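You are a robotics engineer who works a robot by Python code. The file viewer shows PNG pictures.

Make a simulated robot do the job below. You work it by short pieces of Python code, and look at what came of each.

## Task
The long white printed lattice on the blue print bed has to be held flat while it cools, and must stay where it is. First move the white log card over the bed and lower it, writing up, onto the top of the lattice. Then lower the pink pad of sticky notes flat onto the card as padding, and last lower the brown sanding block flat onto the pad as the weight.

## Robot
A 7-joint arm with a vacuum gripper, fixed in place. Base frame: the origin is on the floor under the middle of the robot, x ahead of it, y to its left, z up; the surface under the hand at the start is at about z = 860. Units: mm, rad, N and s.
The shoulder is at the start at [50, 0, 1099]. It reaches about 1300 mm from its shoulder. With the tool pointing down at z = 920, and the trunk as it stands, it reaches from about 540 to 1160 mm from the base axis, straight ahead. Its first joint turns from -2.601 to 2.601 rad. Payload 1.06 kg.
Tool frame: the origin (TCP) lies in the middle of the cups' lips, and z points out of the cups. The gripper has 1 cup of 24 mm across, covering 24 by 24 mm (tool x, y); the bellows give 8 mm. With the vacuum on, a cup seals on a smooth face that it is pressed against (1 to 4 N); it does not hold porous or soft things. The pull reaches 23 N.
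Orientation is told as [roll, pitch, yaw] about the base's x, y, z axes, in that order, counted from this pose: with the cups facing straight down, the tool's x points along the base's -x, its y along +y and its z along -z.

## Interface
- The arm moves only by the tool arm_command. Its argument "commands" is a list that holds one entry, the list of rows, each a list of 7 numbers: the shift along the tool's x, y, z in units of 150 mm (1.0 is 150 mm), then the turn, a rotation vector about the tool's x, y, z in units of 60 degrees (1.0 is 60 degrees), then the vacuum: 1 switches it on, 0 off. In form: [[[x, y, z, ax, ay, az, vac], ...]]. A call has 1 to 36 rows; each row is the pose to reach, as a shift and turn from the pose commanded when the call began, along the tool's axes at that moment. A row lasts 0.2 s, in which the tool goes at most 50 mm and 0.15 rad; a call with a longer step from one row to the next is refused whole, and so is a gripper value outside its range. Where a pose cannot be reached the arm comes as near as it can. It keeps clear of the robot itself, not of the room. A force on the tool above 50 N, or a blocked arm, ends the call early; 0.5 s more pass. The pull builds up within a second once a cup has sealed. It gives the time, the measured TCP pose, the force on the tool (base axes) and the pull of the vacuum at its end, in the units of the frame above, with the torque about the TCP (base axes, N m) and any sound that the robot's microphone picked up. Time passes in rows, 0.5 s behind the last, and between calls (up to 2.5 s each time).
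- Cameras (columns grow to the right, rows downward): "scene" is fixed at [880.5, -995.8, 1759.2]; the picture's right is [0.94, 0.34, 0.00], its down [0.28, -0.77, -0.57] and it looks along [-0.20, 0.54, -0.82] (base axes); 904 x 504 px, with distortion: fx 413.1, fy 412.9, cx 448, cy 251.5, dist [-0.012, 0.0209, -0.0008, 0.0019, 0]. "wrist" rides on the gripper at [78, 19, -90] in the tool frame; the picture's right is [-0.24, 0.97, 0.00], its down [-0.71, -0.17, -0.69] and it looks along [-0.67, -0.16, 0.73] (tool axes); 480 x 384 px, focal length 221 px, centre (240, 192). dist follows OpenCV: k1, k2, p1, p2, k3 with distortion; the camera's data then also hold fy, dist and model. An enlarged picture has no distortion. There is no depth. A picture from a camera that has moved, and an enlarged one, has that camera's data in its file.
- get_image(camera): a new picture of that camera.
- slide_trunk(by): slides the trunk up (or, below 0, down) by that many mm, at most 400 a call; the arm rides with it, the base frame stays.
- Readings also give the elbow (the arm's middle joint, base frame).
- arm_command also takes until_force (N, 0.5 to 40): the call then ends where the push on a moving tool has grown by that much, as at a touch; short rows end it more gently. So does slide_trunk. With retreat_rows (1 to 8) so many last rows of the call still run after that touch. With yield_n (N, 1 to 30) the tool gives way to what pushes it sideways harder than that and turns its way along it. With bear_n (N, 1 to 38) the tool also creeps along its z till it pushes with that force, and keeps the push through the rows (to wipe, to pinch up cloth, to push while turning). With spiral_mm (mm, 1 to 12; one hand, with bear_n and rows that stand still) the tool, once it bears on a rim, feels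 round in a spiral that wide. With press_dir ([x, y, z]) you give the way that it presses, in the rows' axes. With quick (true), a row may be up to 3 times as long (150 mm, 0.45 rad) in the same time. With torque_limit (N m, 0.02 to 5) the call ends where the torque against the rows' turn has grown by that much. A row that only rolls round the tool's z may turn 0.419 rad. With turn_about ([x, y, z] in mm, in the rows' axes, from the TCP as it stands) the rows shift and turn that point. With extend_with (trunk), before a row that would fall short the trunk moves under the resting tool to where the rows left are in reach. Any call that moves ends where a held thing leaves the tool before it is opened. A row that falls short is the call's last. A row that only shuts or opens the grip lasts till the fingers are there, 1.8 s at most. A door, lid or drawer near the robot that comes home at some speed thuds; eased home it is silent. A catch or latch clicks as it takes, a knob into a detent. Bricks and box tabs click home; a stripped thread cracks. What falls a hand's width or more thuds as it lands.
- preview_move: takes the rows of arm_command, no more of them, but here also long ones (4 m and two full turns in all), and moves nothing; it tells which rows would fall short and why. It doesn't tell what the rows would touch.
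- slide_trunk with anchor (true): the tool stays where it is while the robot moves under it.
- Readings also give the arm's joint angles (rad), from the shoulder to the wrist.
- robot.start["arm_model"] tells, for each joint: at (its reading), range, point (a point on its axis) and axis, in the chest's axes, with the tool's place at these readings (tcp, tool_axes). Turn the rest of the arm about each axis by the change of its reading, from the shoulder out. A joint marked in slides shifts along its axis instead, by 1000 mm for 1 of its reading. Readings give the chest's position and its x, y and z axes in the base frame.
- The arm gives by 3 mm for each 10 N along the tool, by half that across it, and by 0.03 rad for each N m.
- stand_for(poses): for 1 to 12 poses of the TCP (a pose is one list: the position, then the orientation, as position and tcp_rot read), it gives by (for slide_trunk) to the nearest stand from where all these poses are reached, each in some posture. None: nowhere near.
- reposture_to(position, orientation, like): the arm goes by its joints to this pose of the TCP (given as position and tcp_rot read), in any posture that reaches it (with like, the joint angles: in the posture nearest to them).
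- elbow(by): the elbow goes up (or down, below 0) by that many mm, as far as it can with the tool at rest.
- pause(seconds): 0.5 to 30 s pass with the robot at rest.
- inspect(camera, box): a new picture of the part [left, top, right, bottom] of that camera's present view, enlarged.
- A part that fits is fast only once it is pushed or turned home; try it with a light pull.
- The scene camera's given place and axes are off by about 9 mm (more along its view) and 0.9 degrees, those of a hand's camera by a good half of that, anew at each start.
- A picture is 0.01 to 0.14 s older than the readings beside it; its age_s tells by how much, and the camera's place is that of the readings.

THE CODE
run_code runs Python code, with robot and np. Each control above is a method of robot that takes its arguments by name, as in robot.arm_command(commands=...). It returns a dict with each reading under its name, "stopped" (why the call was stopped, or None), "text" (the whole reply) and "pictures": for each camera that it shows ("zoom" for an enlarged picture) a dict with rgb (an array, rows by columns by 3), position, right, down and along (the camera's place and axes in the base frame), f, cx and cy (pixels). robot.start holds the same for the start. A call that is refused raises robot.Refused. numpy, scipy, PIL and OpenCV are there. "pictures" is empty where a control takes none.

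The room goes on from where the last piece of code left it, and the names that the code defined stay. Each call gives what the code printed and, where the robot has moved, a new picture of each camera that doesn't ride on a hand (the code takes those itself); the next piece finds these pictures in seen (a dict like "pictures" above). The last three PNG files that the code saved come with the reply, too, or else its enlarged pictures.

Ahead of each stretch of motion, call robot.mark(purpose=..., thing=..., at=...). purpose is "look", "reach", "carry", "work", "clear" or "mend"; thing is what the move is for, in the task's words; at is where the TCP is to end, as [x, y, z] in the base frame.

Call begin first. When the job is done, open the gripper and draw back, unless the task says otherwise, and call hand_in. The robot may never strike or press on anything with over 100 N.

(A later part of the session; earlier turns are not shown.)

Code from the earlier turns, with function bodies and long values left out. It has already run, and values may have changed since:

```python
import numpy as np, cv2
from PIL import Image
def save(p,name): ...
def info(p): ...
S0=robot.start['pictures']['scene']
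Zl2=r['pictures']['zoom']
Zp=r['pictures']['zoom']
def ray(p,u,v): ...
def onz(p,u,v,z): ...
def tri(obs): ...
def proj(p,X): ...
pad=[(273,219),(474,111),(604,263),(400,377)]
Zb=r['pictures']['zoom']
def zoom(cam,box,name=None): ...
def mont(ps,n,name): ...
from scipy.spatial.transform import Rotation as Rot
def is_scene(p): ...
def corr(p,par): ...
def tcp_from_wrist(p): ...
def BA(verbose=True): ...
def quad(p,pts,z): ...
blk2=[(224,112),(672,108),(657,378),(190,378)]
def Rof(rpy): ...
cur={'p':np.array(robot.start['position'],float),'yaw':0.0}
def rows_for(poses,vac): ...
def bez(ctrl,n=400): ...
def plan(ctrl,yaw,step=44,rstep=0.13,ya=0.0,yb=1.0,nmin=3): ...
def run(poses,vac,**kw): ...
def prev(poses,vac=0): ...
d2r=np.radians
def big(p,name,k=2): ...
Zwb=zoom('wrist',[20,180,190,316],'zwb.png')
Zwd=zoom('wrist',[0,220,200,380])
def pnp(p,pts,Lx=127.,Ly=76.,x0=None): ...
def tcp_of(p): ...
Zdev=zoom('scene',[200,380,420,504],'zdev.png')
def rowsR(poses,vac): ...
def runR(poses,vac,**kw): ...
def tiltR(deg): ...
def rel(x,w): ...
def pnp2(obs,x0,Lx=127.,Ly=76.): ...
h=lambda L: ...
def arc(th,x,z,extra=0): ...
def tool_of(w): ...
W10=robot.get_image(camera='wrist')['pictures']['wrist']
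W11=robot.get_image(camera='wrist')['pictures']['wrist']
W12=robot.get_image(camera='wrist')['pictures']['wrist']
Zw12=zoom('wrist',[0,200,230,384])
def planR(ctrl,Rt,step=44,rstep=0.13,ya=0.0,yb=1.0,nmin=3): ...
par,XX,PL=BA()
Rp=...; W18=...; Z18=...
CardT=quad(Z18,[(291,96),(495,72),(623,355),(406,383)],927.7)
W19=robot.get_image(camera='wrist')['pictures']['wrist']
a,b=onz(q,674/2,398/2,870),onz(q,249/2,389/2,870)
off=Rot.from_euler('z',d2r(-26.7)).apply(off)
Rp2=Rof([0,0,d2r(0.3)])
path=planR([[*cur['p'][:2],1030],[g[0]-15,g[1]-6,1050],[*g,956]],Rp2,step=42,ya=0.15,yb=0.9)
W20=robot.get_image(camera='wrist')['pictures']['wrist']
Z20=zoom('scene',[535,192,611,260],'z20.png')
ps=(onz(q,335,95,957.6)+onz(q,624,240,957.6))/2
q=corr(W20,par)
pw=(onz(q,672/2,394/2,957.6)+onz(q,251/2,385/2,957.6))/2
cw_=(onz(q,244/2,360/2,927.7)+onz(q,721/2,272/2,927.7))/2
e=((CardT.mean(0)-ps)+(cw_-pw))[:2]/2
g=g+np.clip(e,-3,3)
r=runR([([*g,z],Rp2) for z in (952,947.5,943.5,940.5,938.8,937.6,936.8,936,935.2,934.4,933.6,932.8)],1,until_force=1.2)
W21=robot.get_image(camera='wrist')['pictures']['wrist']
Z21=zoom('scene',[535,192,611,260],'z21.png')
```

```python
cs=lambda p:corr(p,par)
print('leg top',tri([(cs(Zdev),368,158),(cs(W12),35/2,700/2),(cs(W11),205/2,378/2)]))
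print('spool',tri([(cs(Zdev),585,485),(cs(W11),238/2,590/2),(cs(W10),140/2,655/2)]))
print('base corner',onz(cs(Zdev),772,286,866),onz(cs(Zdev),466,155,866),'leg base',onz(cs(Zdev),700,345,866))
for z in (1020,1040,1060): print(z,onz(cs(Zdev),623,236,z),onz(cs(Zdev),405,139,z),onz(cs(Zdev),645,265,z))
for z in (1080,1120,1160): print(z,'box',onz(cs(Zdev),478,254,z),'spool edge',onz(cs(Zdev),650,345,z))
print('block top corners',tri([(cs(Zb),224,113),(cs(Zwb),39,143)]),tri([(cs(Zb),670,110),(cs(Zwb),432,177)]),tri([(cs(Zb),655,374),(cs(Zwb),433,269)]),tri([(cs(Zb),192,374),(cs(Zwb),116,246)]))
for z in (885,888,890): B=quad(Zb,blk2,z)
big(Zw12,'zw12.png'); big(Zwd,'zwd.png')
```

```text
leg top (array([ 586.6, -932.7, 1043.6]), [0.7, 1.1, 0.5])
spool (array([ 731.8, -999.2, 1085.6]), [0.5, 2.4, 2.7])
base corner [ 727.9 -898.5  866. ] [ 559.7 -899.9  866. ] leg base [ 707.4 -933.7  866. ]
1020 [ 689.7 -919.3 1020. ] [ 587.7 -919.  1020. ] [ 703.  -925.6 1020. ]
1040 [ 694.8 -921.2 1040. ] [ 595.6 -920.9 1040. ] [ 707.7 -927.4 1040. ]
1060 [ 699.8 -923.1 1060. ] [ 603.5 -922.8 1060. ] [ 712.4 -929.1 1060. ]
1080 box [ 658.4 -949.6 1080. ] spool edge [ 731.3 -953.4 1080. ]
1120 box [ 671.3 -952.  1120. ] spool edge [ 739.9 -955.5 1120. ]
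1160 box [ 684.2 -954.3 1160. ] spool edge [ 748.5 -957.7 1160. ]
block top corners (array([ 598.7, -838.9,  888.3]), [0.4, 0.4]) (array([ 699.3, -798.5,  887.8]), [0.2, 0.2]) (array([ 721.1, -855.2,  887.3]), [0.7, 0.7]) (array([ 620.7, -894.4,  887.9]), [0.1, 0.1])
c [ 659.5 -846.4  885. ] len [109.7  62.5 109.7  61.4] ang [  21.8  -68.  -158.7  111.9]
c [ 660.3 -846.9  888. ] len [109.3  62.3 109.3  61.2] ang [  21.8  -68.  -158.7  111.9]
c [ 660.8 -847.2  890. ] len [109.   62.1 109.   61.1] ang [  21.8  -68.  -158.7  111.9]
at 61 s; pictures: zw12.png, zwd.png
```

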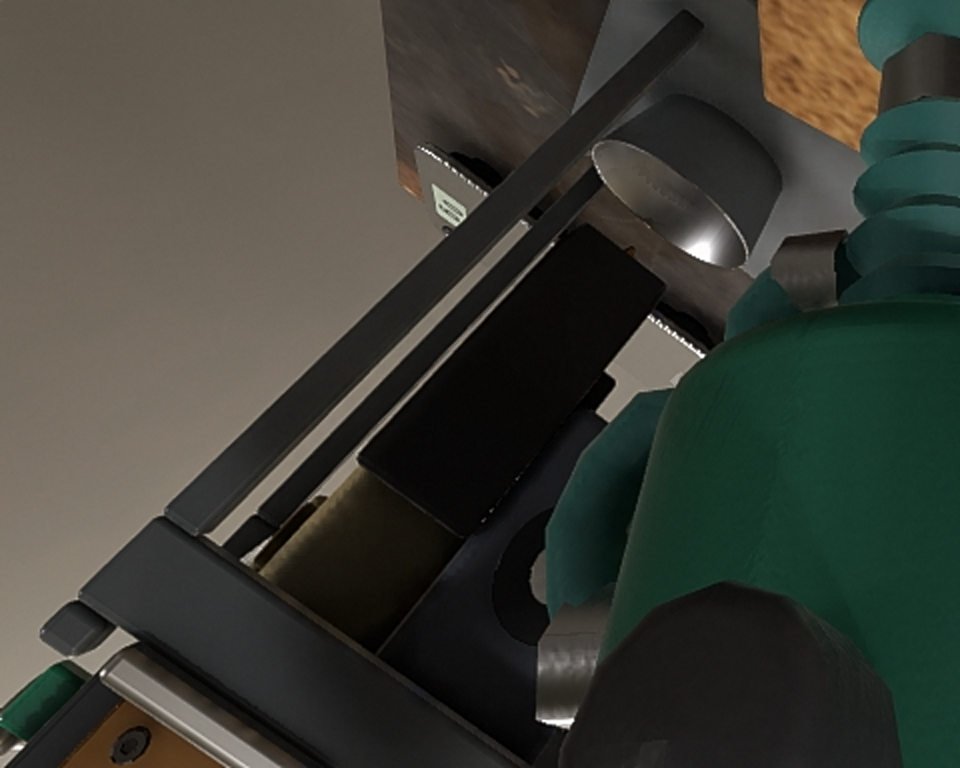

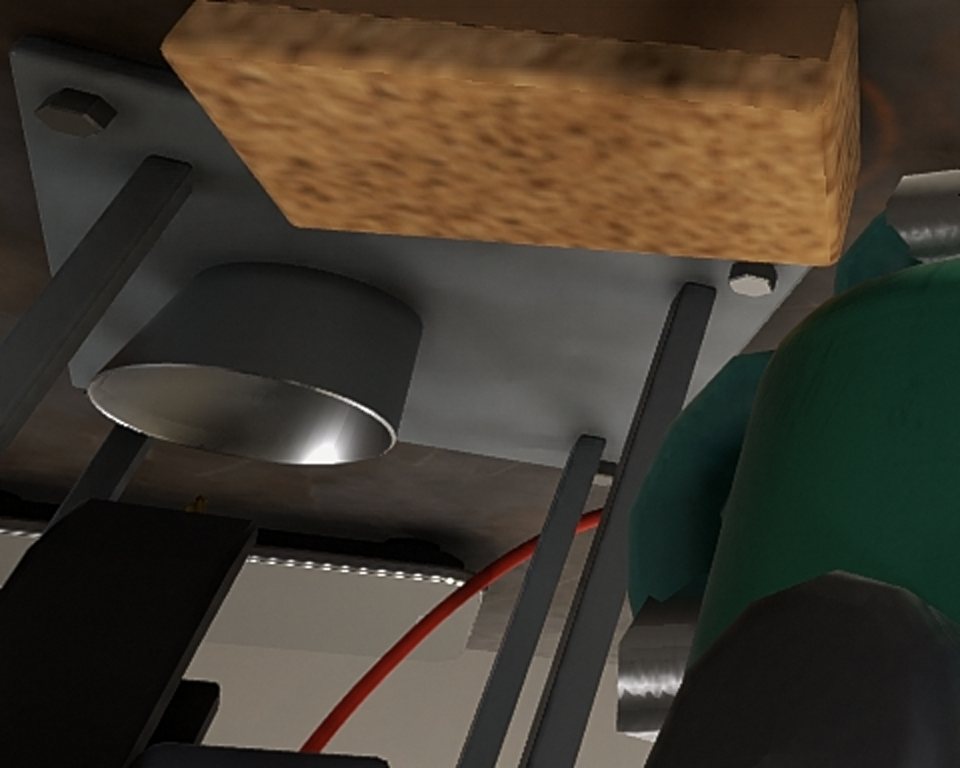

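```python
cur['p'][2]=935.8
robot.mark(purpose='clear',thing='pink pad of sticky notes',at=[round(g[0]),round(g[1]),960])
r=runR([([*g,z],Rp2) for z in (935.8,935.8,935.8,936.5,939.5,948,960)],0)
W22=robot.get_image(camera='wrist')['pictures']['wrist']; big(W22,'w22.png')
still=np.abs(W22['rgb'][190:200,290:310].astype(float)-W21['rgb'][190:200,290:310]).mean(); print('change',still)
if r['pull']<1 and still>20:
    Rk=Rof([0,0,d2r(10)]); gb=np.array([660,-846.5])
    robot.mark(purpose='reach',thing='brown sanding block',at=[660,-847,885])
    path=planR([[g[0]-4,g[1]-8,1050],[665,-825,1040],[*gb,920]],Rk); print(len(path))
    r=runR(path,0)
    W23=robot.get_image(camera='wrist')['pictures']['wrist']; big(W23,'w23.png'); print(tcp_of(W23))
    Z23=zoom('scene',[535,192,611,260],'z23.png')
```

```text
t: 63.0
position: [943.5, -252.3, 960.7]
tcp_rot: [0.0, -0.004, 0.007]
ft_force: [-0.1, -0.8, 0.0]
moment: [0.0, -0.04, 0.02]
pull: 0.2
joint angles: [0.276, 1.628, 0.225, 0.225, 0.002, -1.627, -0.283]
elbow: [848.8, -226.9, 1145.8]
joints allow a turn about the tool's z of: [3.142, -2.618]
trunk travel left (down, up): [-594.0, 116.0]
chest position: [0.3, -0.1, 1098.4]
chest axes: [[1.0, 0.0, 0.0], [0.0, 1.0, 0.0], [0.0, 0.0, 1.0]]
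change 86.56166666666667
22
t: 67.8
position: [660.1, -846.3, 919.7]
tcp_rot: [0.002, 0.001, 0.171]
ft_force: [0.1, 0.6, -0.5]
moment: [-0.01, 0.0, 0.02]
pull: 0.0
joint angles: [0.946, 1.585, 0.283, 0.283, 0.002, -1.585, -1.119]
elbow: [602.4, -763.6, 1110.3]
joints allow a turn about the tool's z of: [4.014, -1.745]
trunk travel left (down, up): [-594.0, 116.0]
chest position: [0.3, -0.2, 1098.4]
chest axes: [[1.0, 0.0, 0.0], [0.0, 1.0, 0.0001], [0.0, -0.0001, 1.0]]
[ 660.5 -845.2  919.7]
at 68 s; pictures: scene, w22.png, w23.png, z23.png
```

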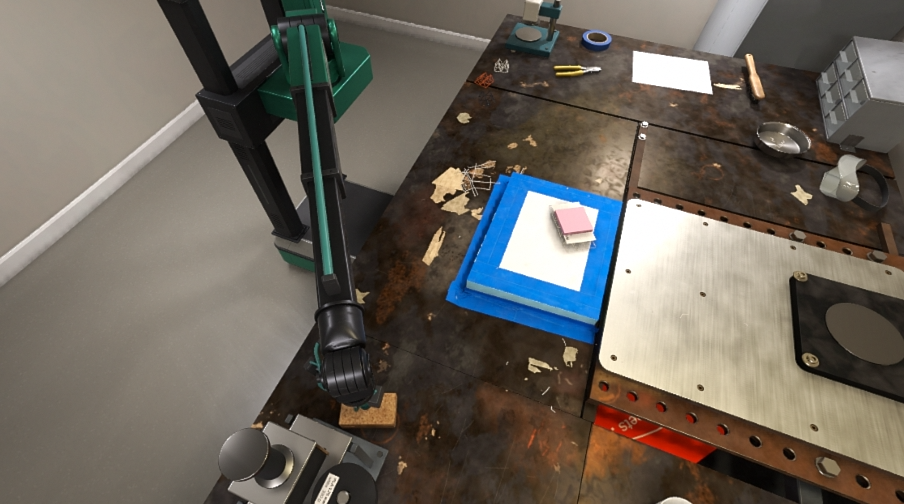

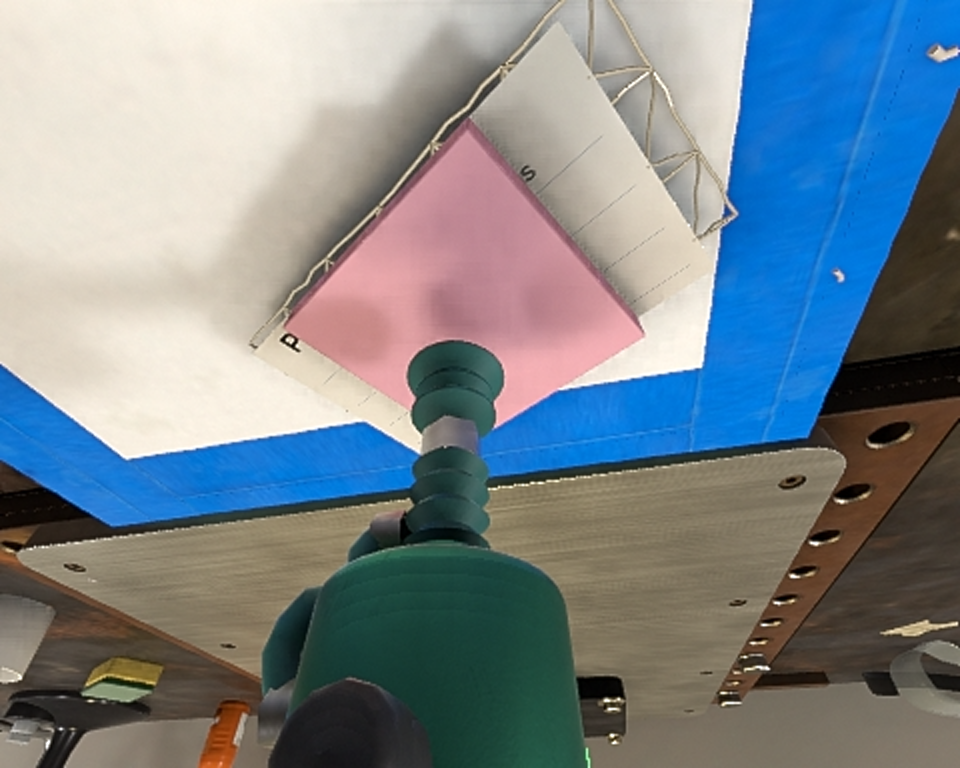

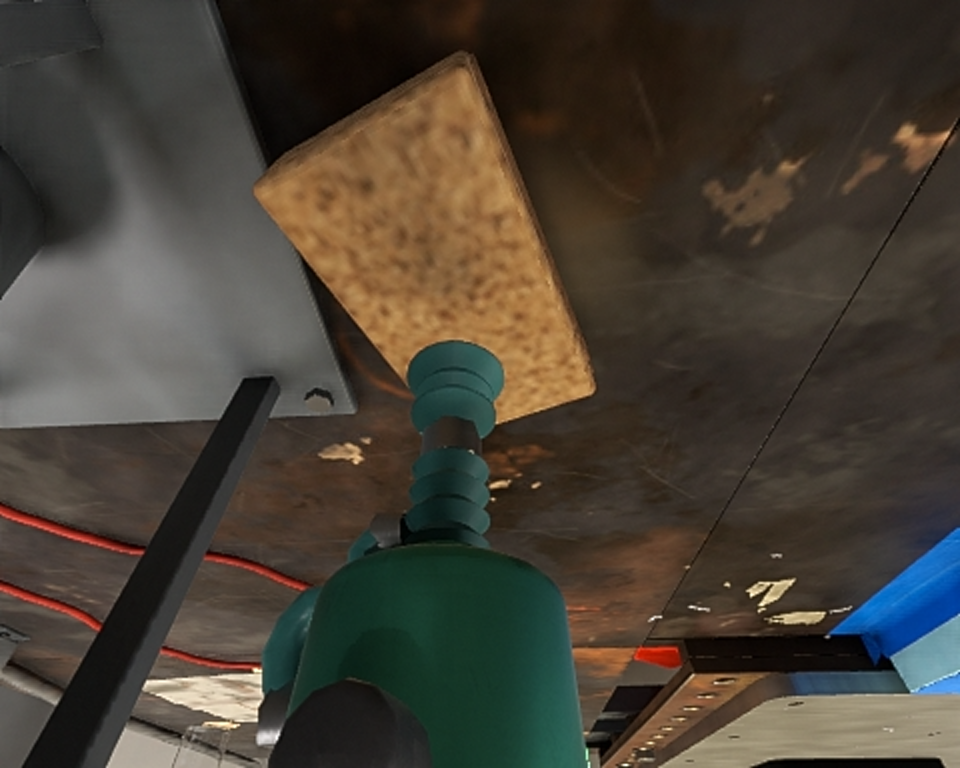

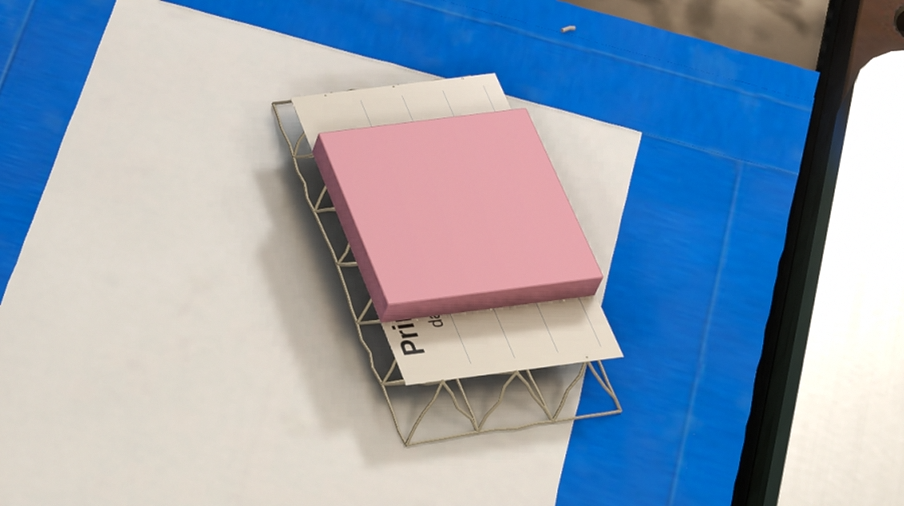

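```python
Za=zoom('scene',[545,195,590,222],'za.png'); Zb2=zoom('scene',[558,228,603,256],'zb2.png')
q=corr(W23,par)
pts=[onz(q,u/2,v/2,888) for u,v in ((251,190),(468,63),(597,394))]; print(pts,(pts[0]+pts[2])/2)
ims=[z['rgb'][60:130,260:530] for z in (Zl2,Z18,Z21,Z23)]
Image.fromarray(cv2.resize(np.vstack(ims),None,fx=3,fy=3,interpolation=cv2.INTER_CUBIC)).save('cmp.png')
```

```text
[array([ 620.7, -895.8,  888. ]), array([ 597.8, -838.9,  888. ]), array([ 699.7, -799.3,  888. ])] [ 660.2 -847.6  888. ]
at 68 s; pictures: za.png, zb2.png, cmp.png
```

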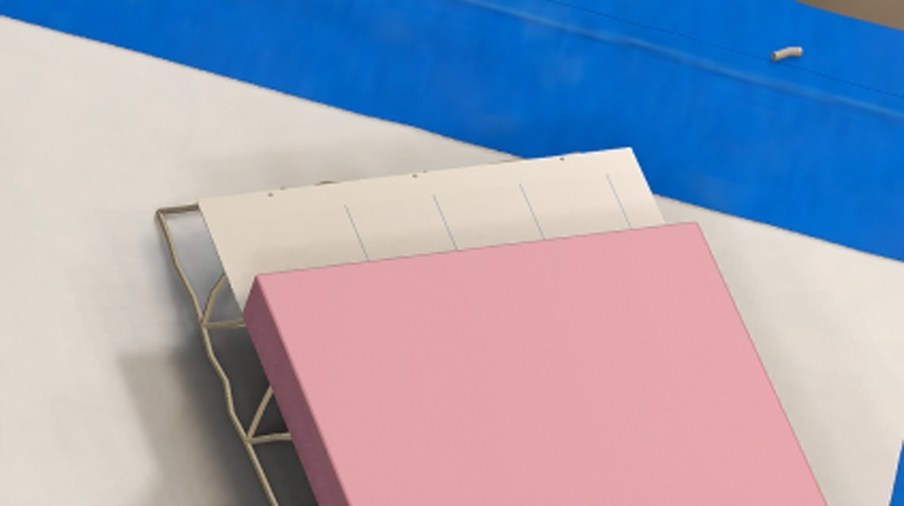

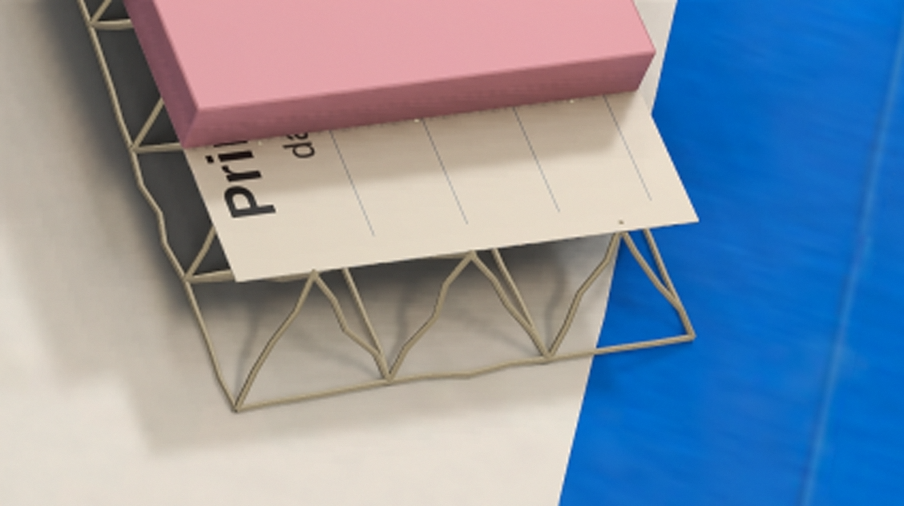

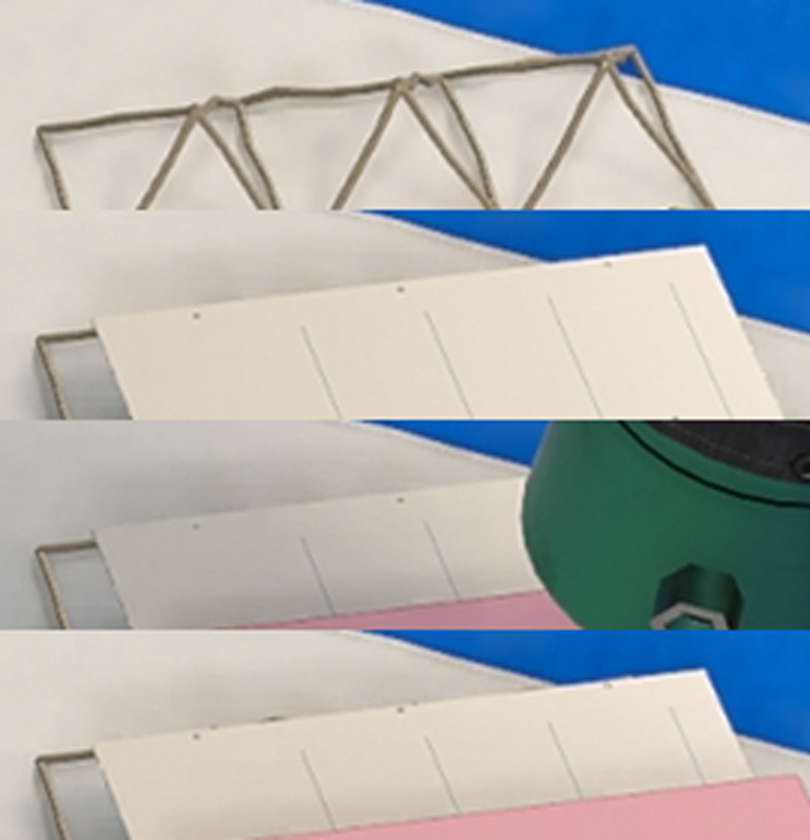

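```python
gb=np.array([660,-847.6])
robot.mark(purpose='reach',thing='brown sanding block',at=[660,-848,885])
r=runR([([*gb,z],Rk) for z in (915,910,905,900,896,893,890.5,888.5,887,885.5,884,882.5,881,879.5)],0,until_force=3.2); cur['R']=Rk; cur['p'][:2]=gb
if r['stopped'] and r['position'][2]<892:
    r=runR([(cur['p'],Rk)]*3,1)
W24=robot.get_image(camera='wrist')['pictures']['wrist']; big(W24,'w24.png'); print(tcp_of(W24))
```

```text
t: 70.8
position: [659.5, -846.8, 886.5]
tcp_rot: [0.002, 0.001, 0.171]
ft_force: [0.6, -0.3, 2.2]
moment: [-0.03, 0.05, -0.03]
pull: 0.1
joint angles: [0.948, 1.552, 0.283, 0.283, 0.0, -1.553, -1.119]
elbow: [602.3, -767.8, 1079.5]
joints allow a turn about the tool's z of: [4.014, -1.745]
trunk travel left (down, up): [-594.0, 116.0]
chest position: [0.1, -0.0, 1098.4]
chest axes: [[1.0, 0.0, 0.0002], [0.0, 1.0, -0.0001], [-0.0002, 0.0001, 1.0]]
stopped in row 12: the force on the tool changed by as much as was asked; the commanded pose now lies on the row's line, as far along as the tool got
t: 72.2
position: [659.4, -846.8, 886.3]
tcp_rot: [0.002, 0.001, 0.171]
ft_force: [-0.1, -0.9, 2.2]
mean force: [0.63, -0.13, 2.36]
moment: [-0.04, -0.02, 0.03]
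pull: 23.1
joint angles: [0.948, 1.552, 0.283, 0.283, 0.0, -1.552, -1.119]
elbow: [601.3, -765.6, 1081.0]
joints allow a turn about the tool's z of: [4.014, -1.745]
trunk travel left (down, up): [-594.0, 116.0]
chest position: [0.1, 0.1, 1098.4]
chest axes: [[1.0, 0.0, 0.0001], [0.0, 1.0, -0.0002], [-0.0001, 0.0002, 1.0]]
[ 659.7 -846.3  885.6]
at 72 s; pictures: scene, w24.png
```

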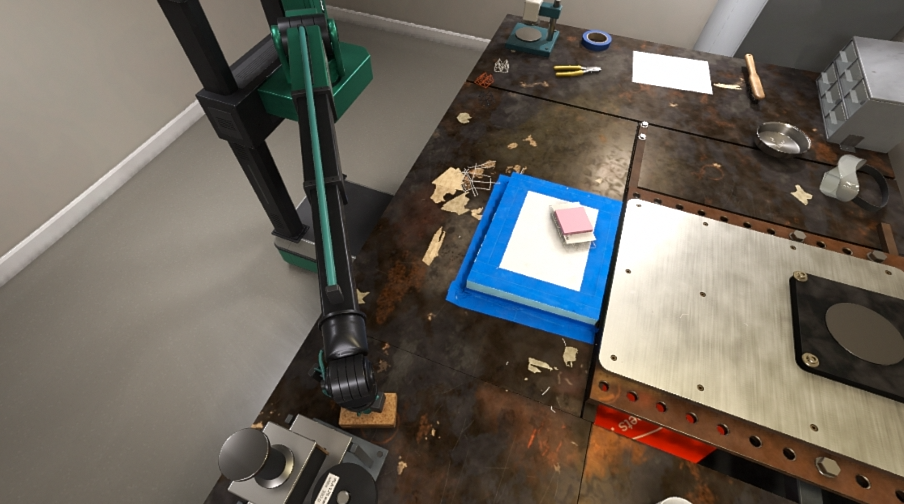

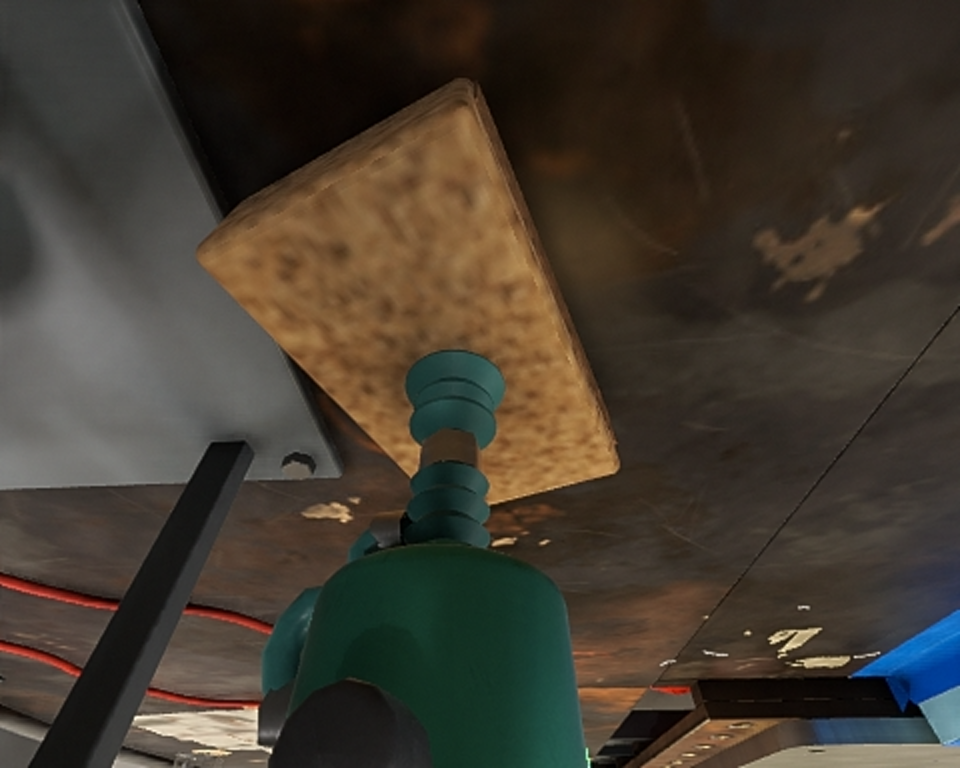

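```python
PadT=quad(Z23,[(318,133),(527,108),(602,278),(387,305)],937.6)
g=PadT.mean(0)[:2]-[0.2,0.8]
Rk2=Rof([0,0,d2r(-71.4)])
robot.mark(purpose='carry',thing='brown sanding block',at=[round(g[0]),round(g[1]),965])
path=planR([[663,-835,1070],[g[0]-10,g[1]-20,1085],[*g,986]],Rk2,step=42,ya=0.22,yb=0.92); print(len(path))
r=runR(path,1)
W25=robot.get_image(camera='wrist')['pictures']['wrist']; big(W25,'w25.png'); print(tcp_of(W25))
Z25=zoom('scene',[535,180,621,260],'z25.png')
```

```text
c [ 944.9 -251.8  937.6] len [76.1 75.7 75.4 75.7] ang [  30.4  -60.3 -149.7  120.3]
24
t: 77.3
position: [946.2, -252.2, 985.7]
tcp_rot: [-0.002, 0.001, -1.246]
ft_force: [-0.4, 0.1, 0.5]
moment: [0.01, 0.0, 0.01]
pull: 22.8
joint angles: [0.274, 1.655, 0.227, 0.227, -0.002, -1.656, 0.972]
elbow: [848.2, -225.0, 1168.0]
joints allow a turn about the tool's z of: [1.92, -3.84]
trunk travel left (down, up): [-594.0, 116.0]
chest position: [0.3, -0.1, 1098.4]
chest axes: [[1.0, 0.0, 0.0], [0.0, 1.0, 0.0], [0.0, 0.0, 1.0]]
[ 945.3 -251.5  983.7]
at 77 s; pictures: scene, w25.png, z25.png
```

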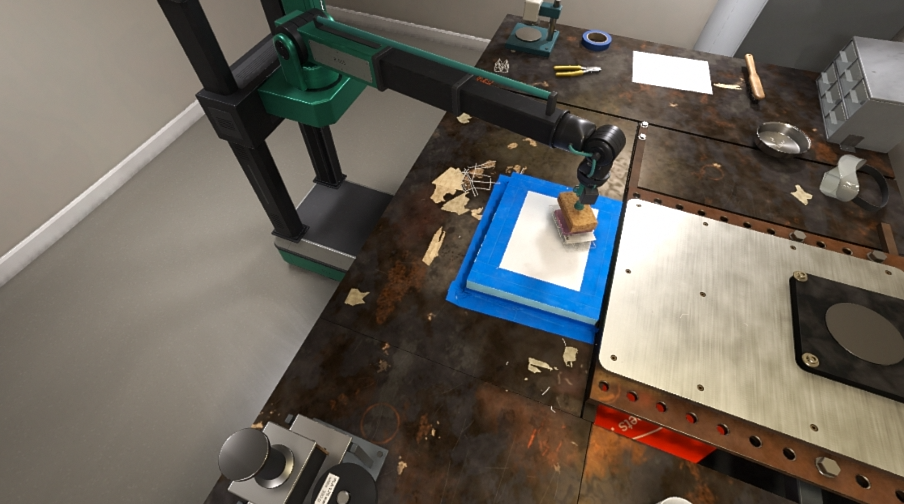

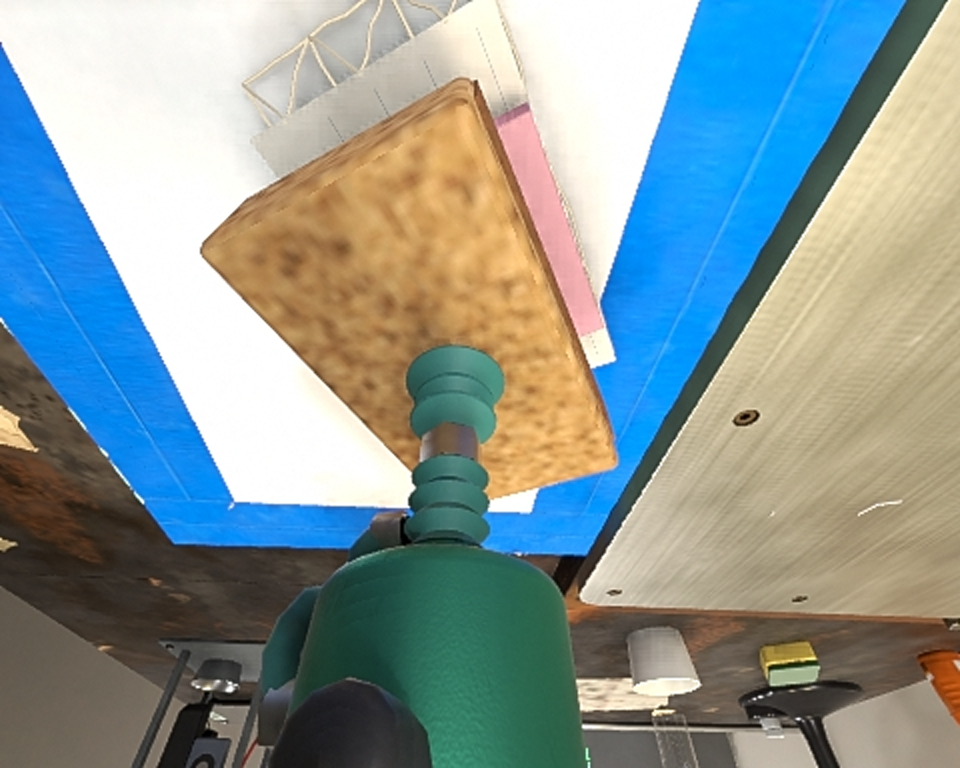

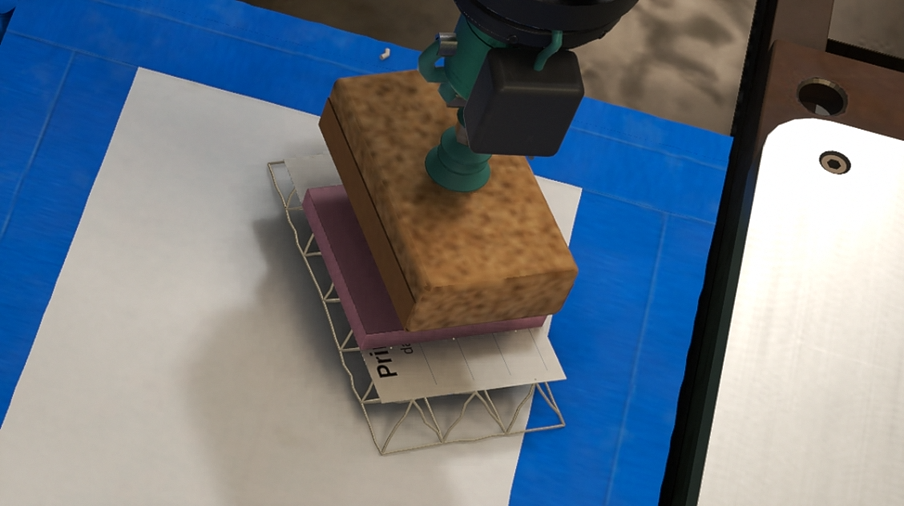

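```python
q=corr(Z25,par); bs=(onz(q,335,79,986)+onz(q,579,268,986))/2
q=corr(W25,par); bw=(onz(q,198/2,251/2,985.3)+onz(q,620/2,468/2,985.3))/2; print(bs,bw)
e=(np.array([945.2,-251.7,0])-(bs+bw)/2)[:2]; print(e); g=g+np.clip(e,-2,2)
robot.mark(purpose='carry',thing='brown sanding block',at=[round(g[0]),round(g[1]),965])
r=runR([([*g,z],Rk2) for z in (982,977.5,973.5,970.5,968.8,967.6,966.8,966,965.2,964.4,963.6,962.8,962)],1,until_force=1.2); cur['R']=Rk2; cur['p'][:2]=g
W26=robot.get_image(camera='wrist')['pictures']['wrist']; big(W26,'w26.png'); print(tcp_of(W26))
Z26=zoom('scene',[535,192,611,260],'z26.png')
```

```text
[ 943.2 -252.7  986. ] [ 943.9 -251.2  985.3]
[1.6 0.2]
t: 79.7
position: [946.3, -252.8, 965.4]
tcp_rot: [-0.002, 0.001, -1.246]
ft_force: [-0.1, -0.1, 0.7]
moment: [0.0, -0.02, 0.0]
pull: 22.5
joint angles: [0.274, 1.635, 0.227, 0.227, 0.0, -1.635, 0.972]
elbow: [848.9, -227.8, 1150.4]
joints allow a turn about the tool's z of: [1.92, -3.84]
trunk travel left (down, up): [-594.0, 116.0]
chest position: [0.2, -0.1, 1098.4]
chest axes: [[1.0, 0.0, 0.0001], [0.0, 1.0, 0.0], [-0.0001, 0.0, 1.0]]
stopped in row 10: the force on the tool changed by as much as was asked; the commanded pose now lies on the row's line, as far along as the tool got
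[ 945.4 -253.   965.7]
at 80 s; pictures: scene, w26.png, z26.png
```

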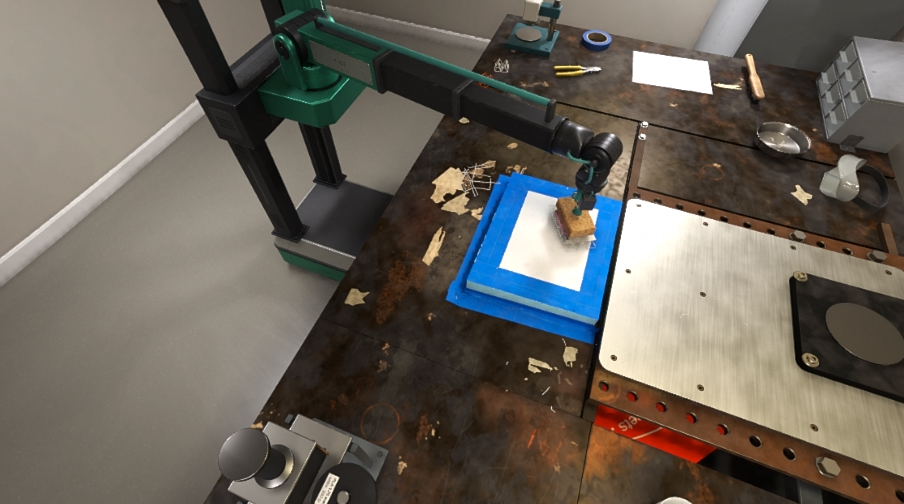

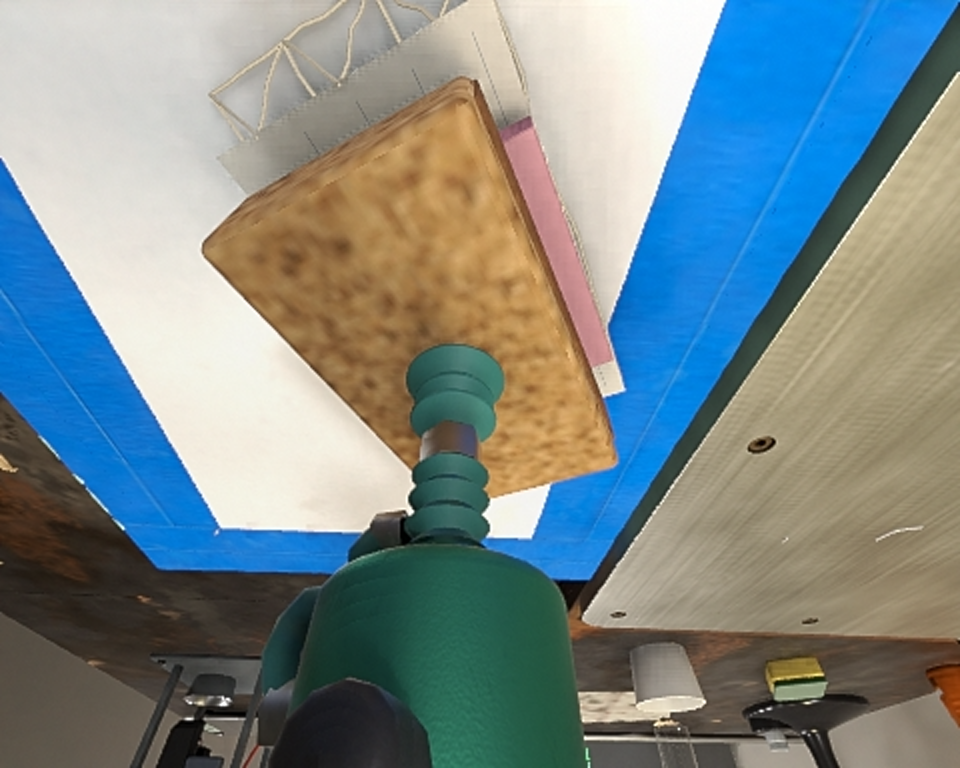

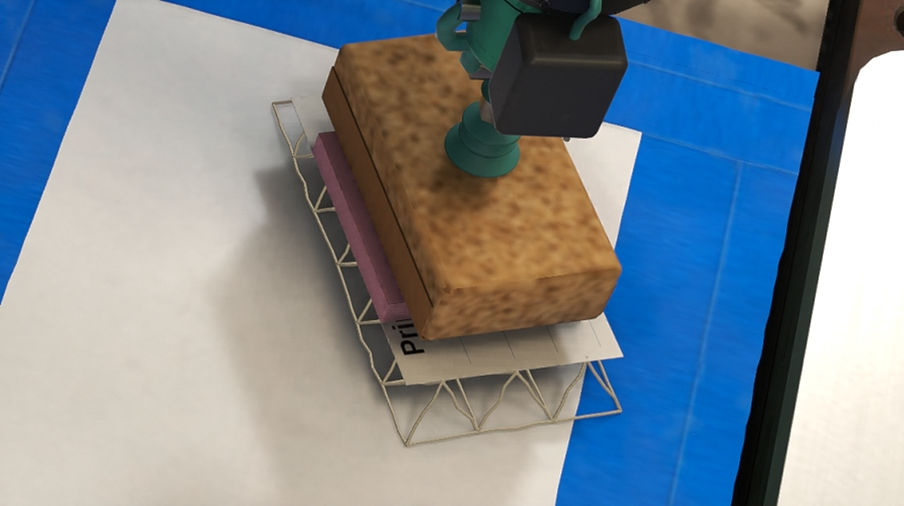

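```python
cur['p'][2]=965.6
robot.mark(purpose='clear',thing='brown sanding block',at=[885,-236,1130])
poses=[([*g,z],Rk2) for z in (965.6,965.6,965.6,966.3,969.5,979,998)]+[([g[0]-d,g[1]+d*0.27,z],Rk2) for d,z in ((4,1026),(14,1058),(30,1088),(46,1112),(57,1126),(61,1130))]
r=runR(poses,0)
W27=robot.get_image(camera='wrist')['pictures']['wrist']; big(W27,'w27.png')
Z27=zoom('scene',[535,192,611,260],'z27.png')
S1=robot.get_image(camera='scene')['pictures']['scene']
d=np.abs(cv2.GaussianBlur(S1['rgb'],(3,3),0).astype(int)-cv2.GaussianBlur(S0['rgb'],(3,3),0)).max(2)
Image.fromarray(np.clip(d*4,0,255).astype('uint8')).save('diff.png')
```

```text
t: 83.4
position: [885.7, -235.7, 1129.8]
tcp_rot: [-0.002, 0.001, -1.246]
ft_force: [0.8, 0.4, 0.0]
moment: [-0.01, 0.01, -0.02]
pull: 0.1
joint angles: [0.274, 1.824, 0.208, 0.208, 0.0, -1.824, 0.972]
elbow: [792.8, -207.9, 1298.1]
joints allow a turn about the tool's z of: [1.92, -3.84]
trunk travel left (down, up): [-594.0, 116.0]
chest position: [0.3, -0.1, 1098.4]
chest axes: [[1.0, 0.0, 0.0], [0.0, 1.0, 0.0], [0.0, 0.0, 1.0]]
at 83 s; pictures: scene, w27.png, z27.png, diff.png
```

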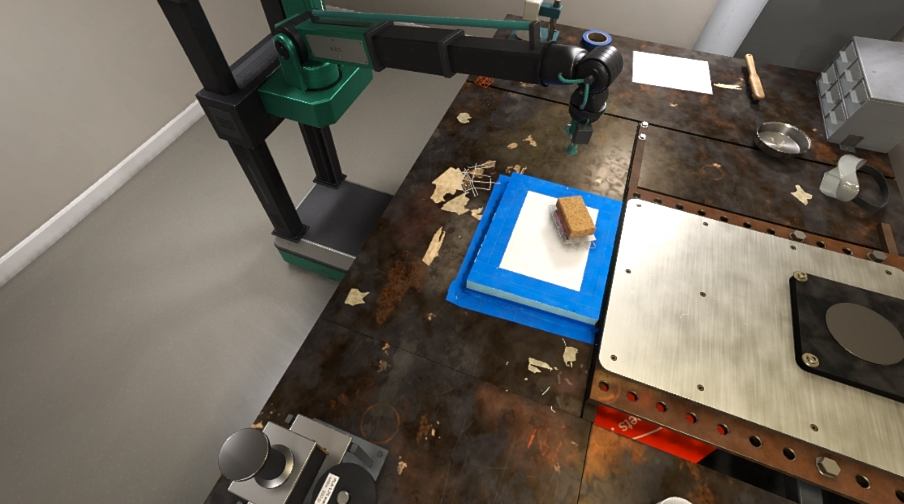

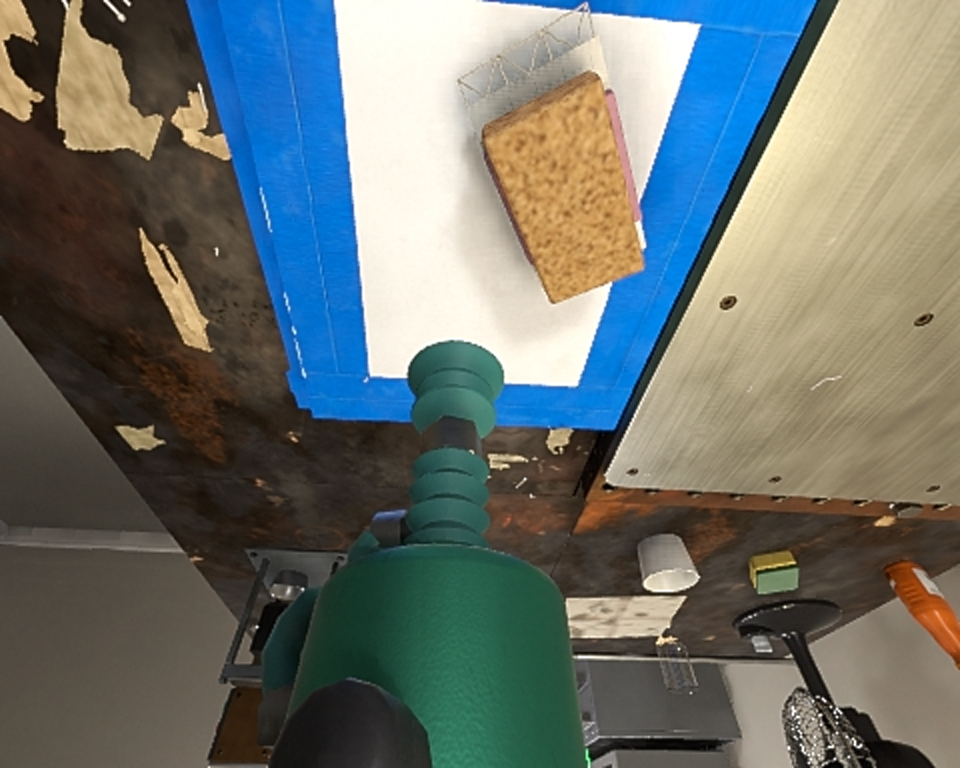

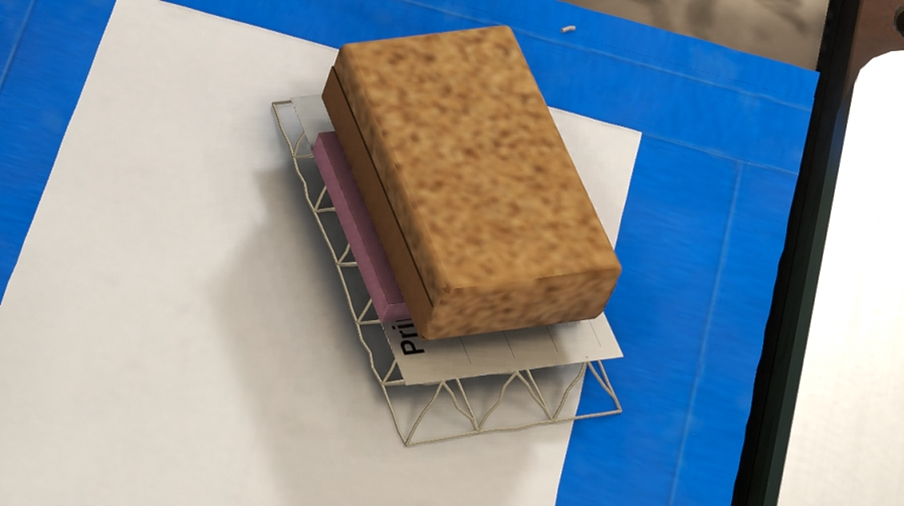

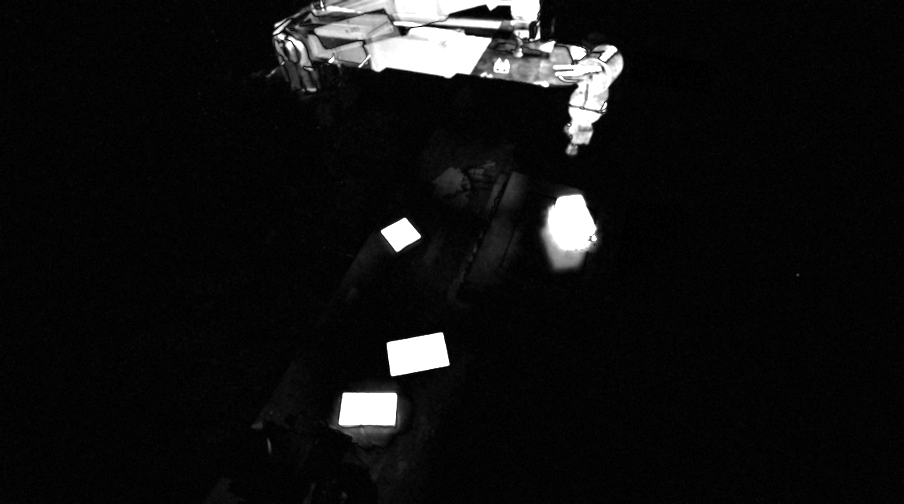

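Request:
hand_in()

```text
Handed in.
```

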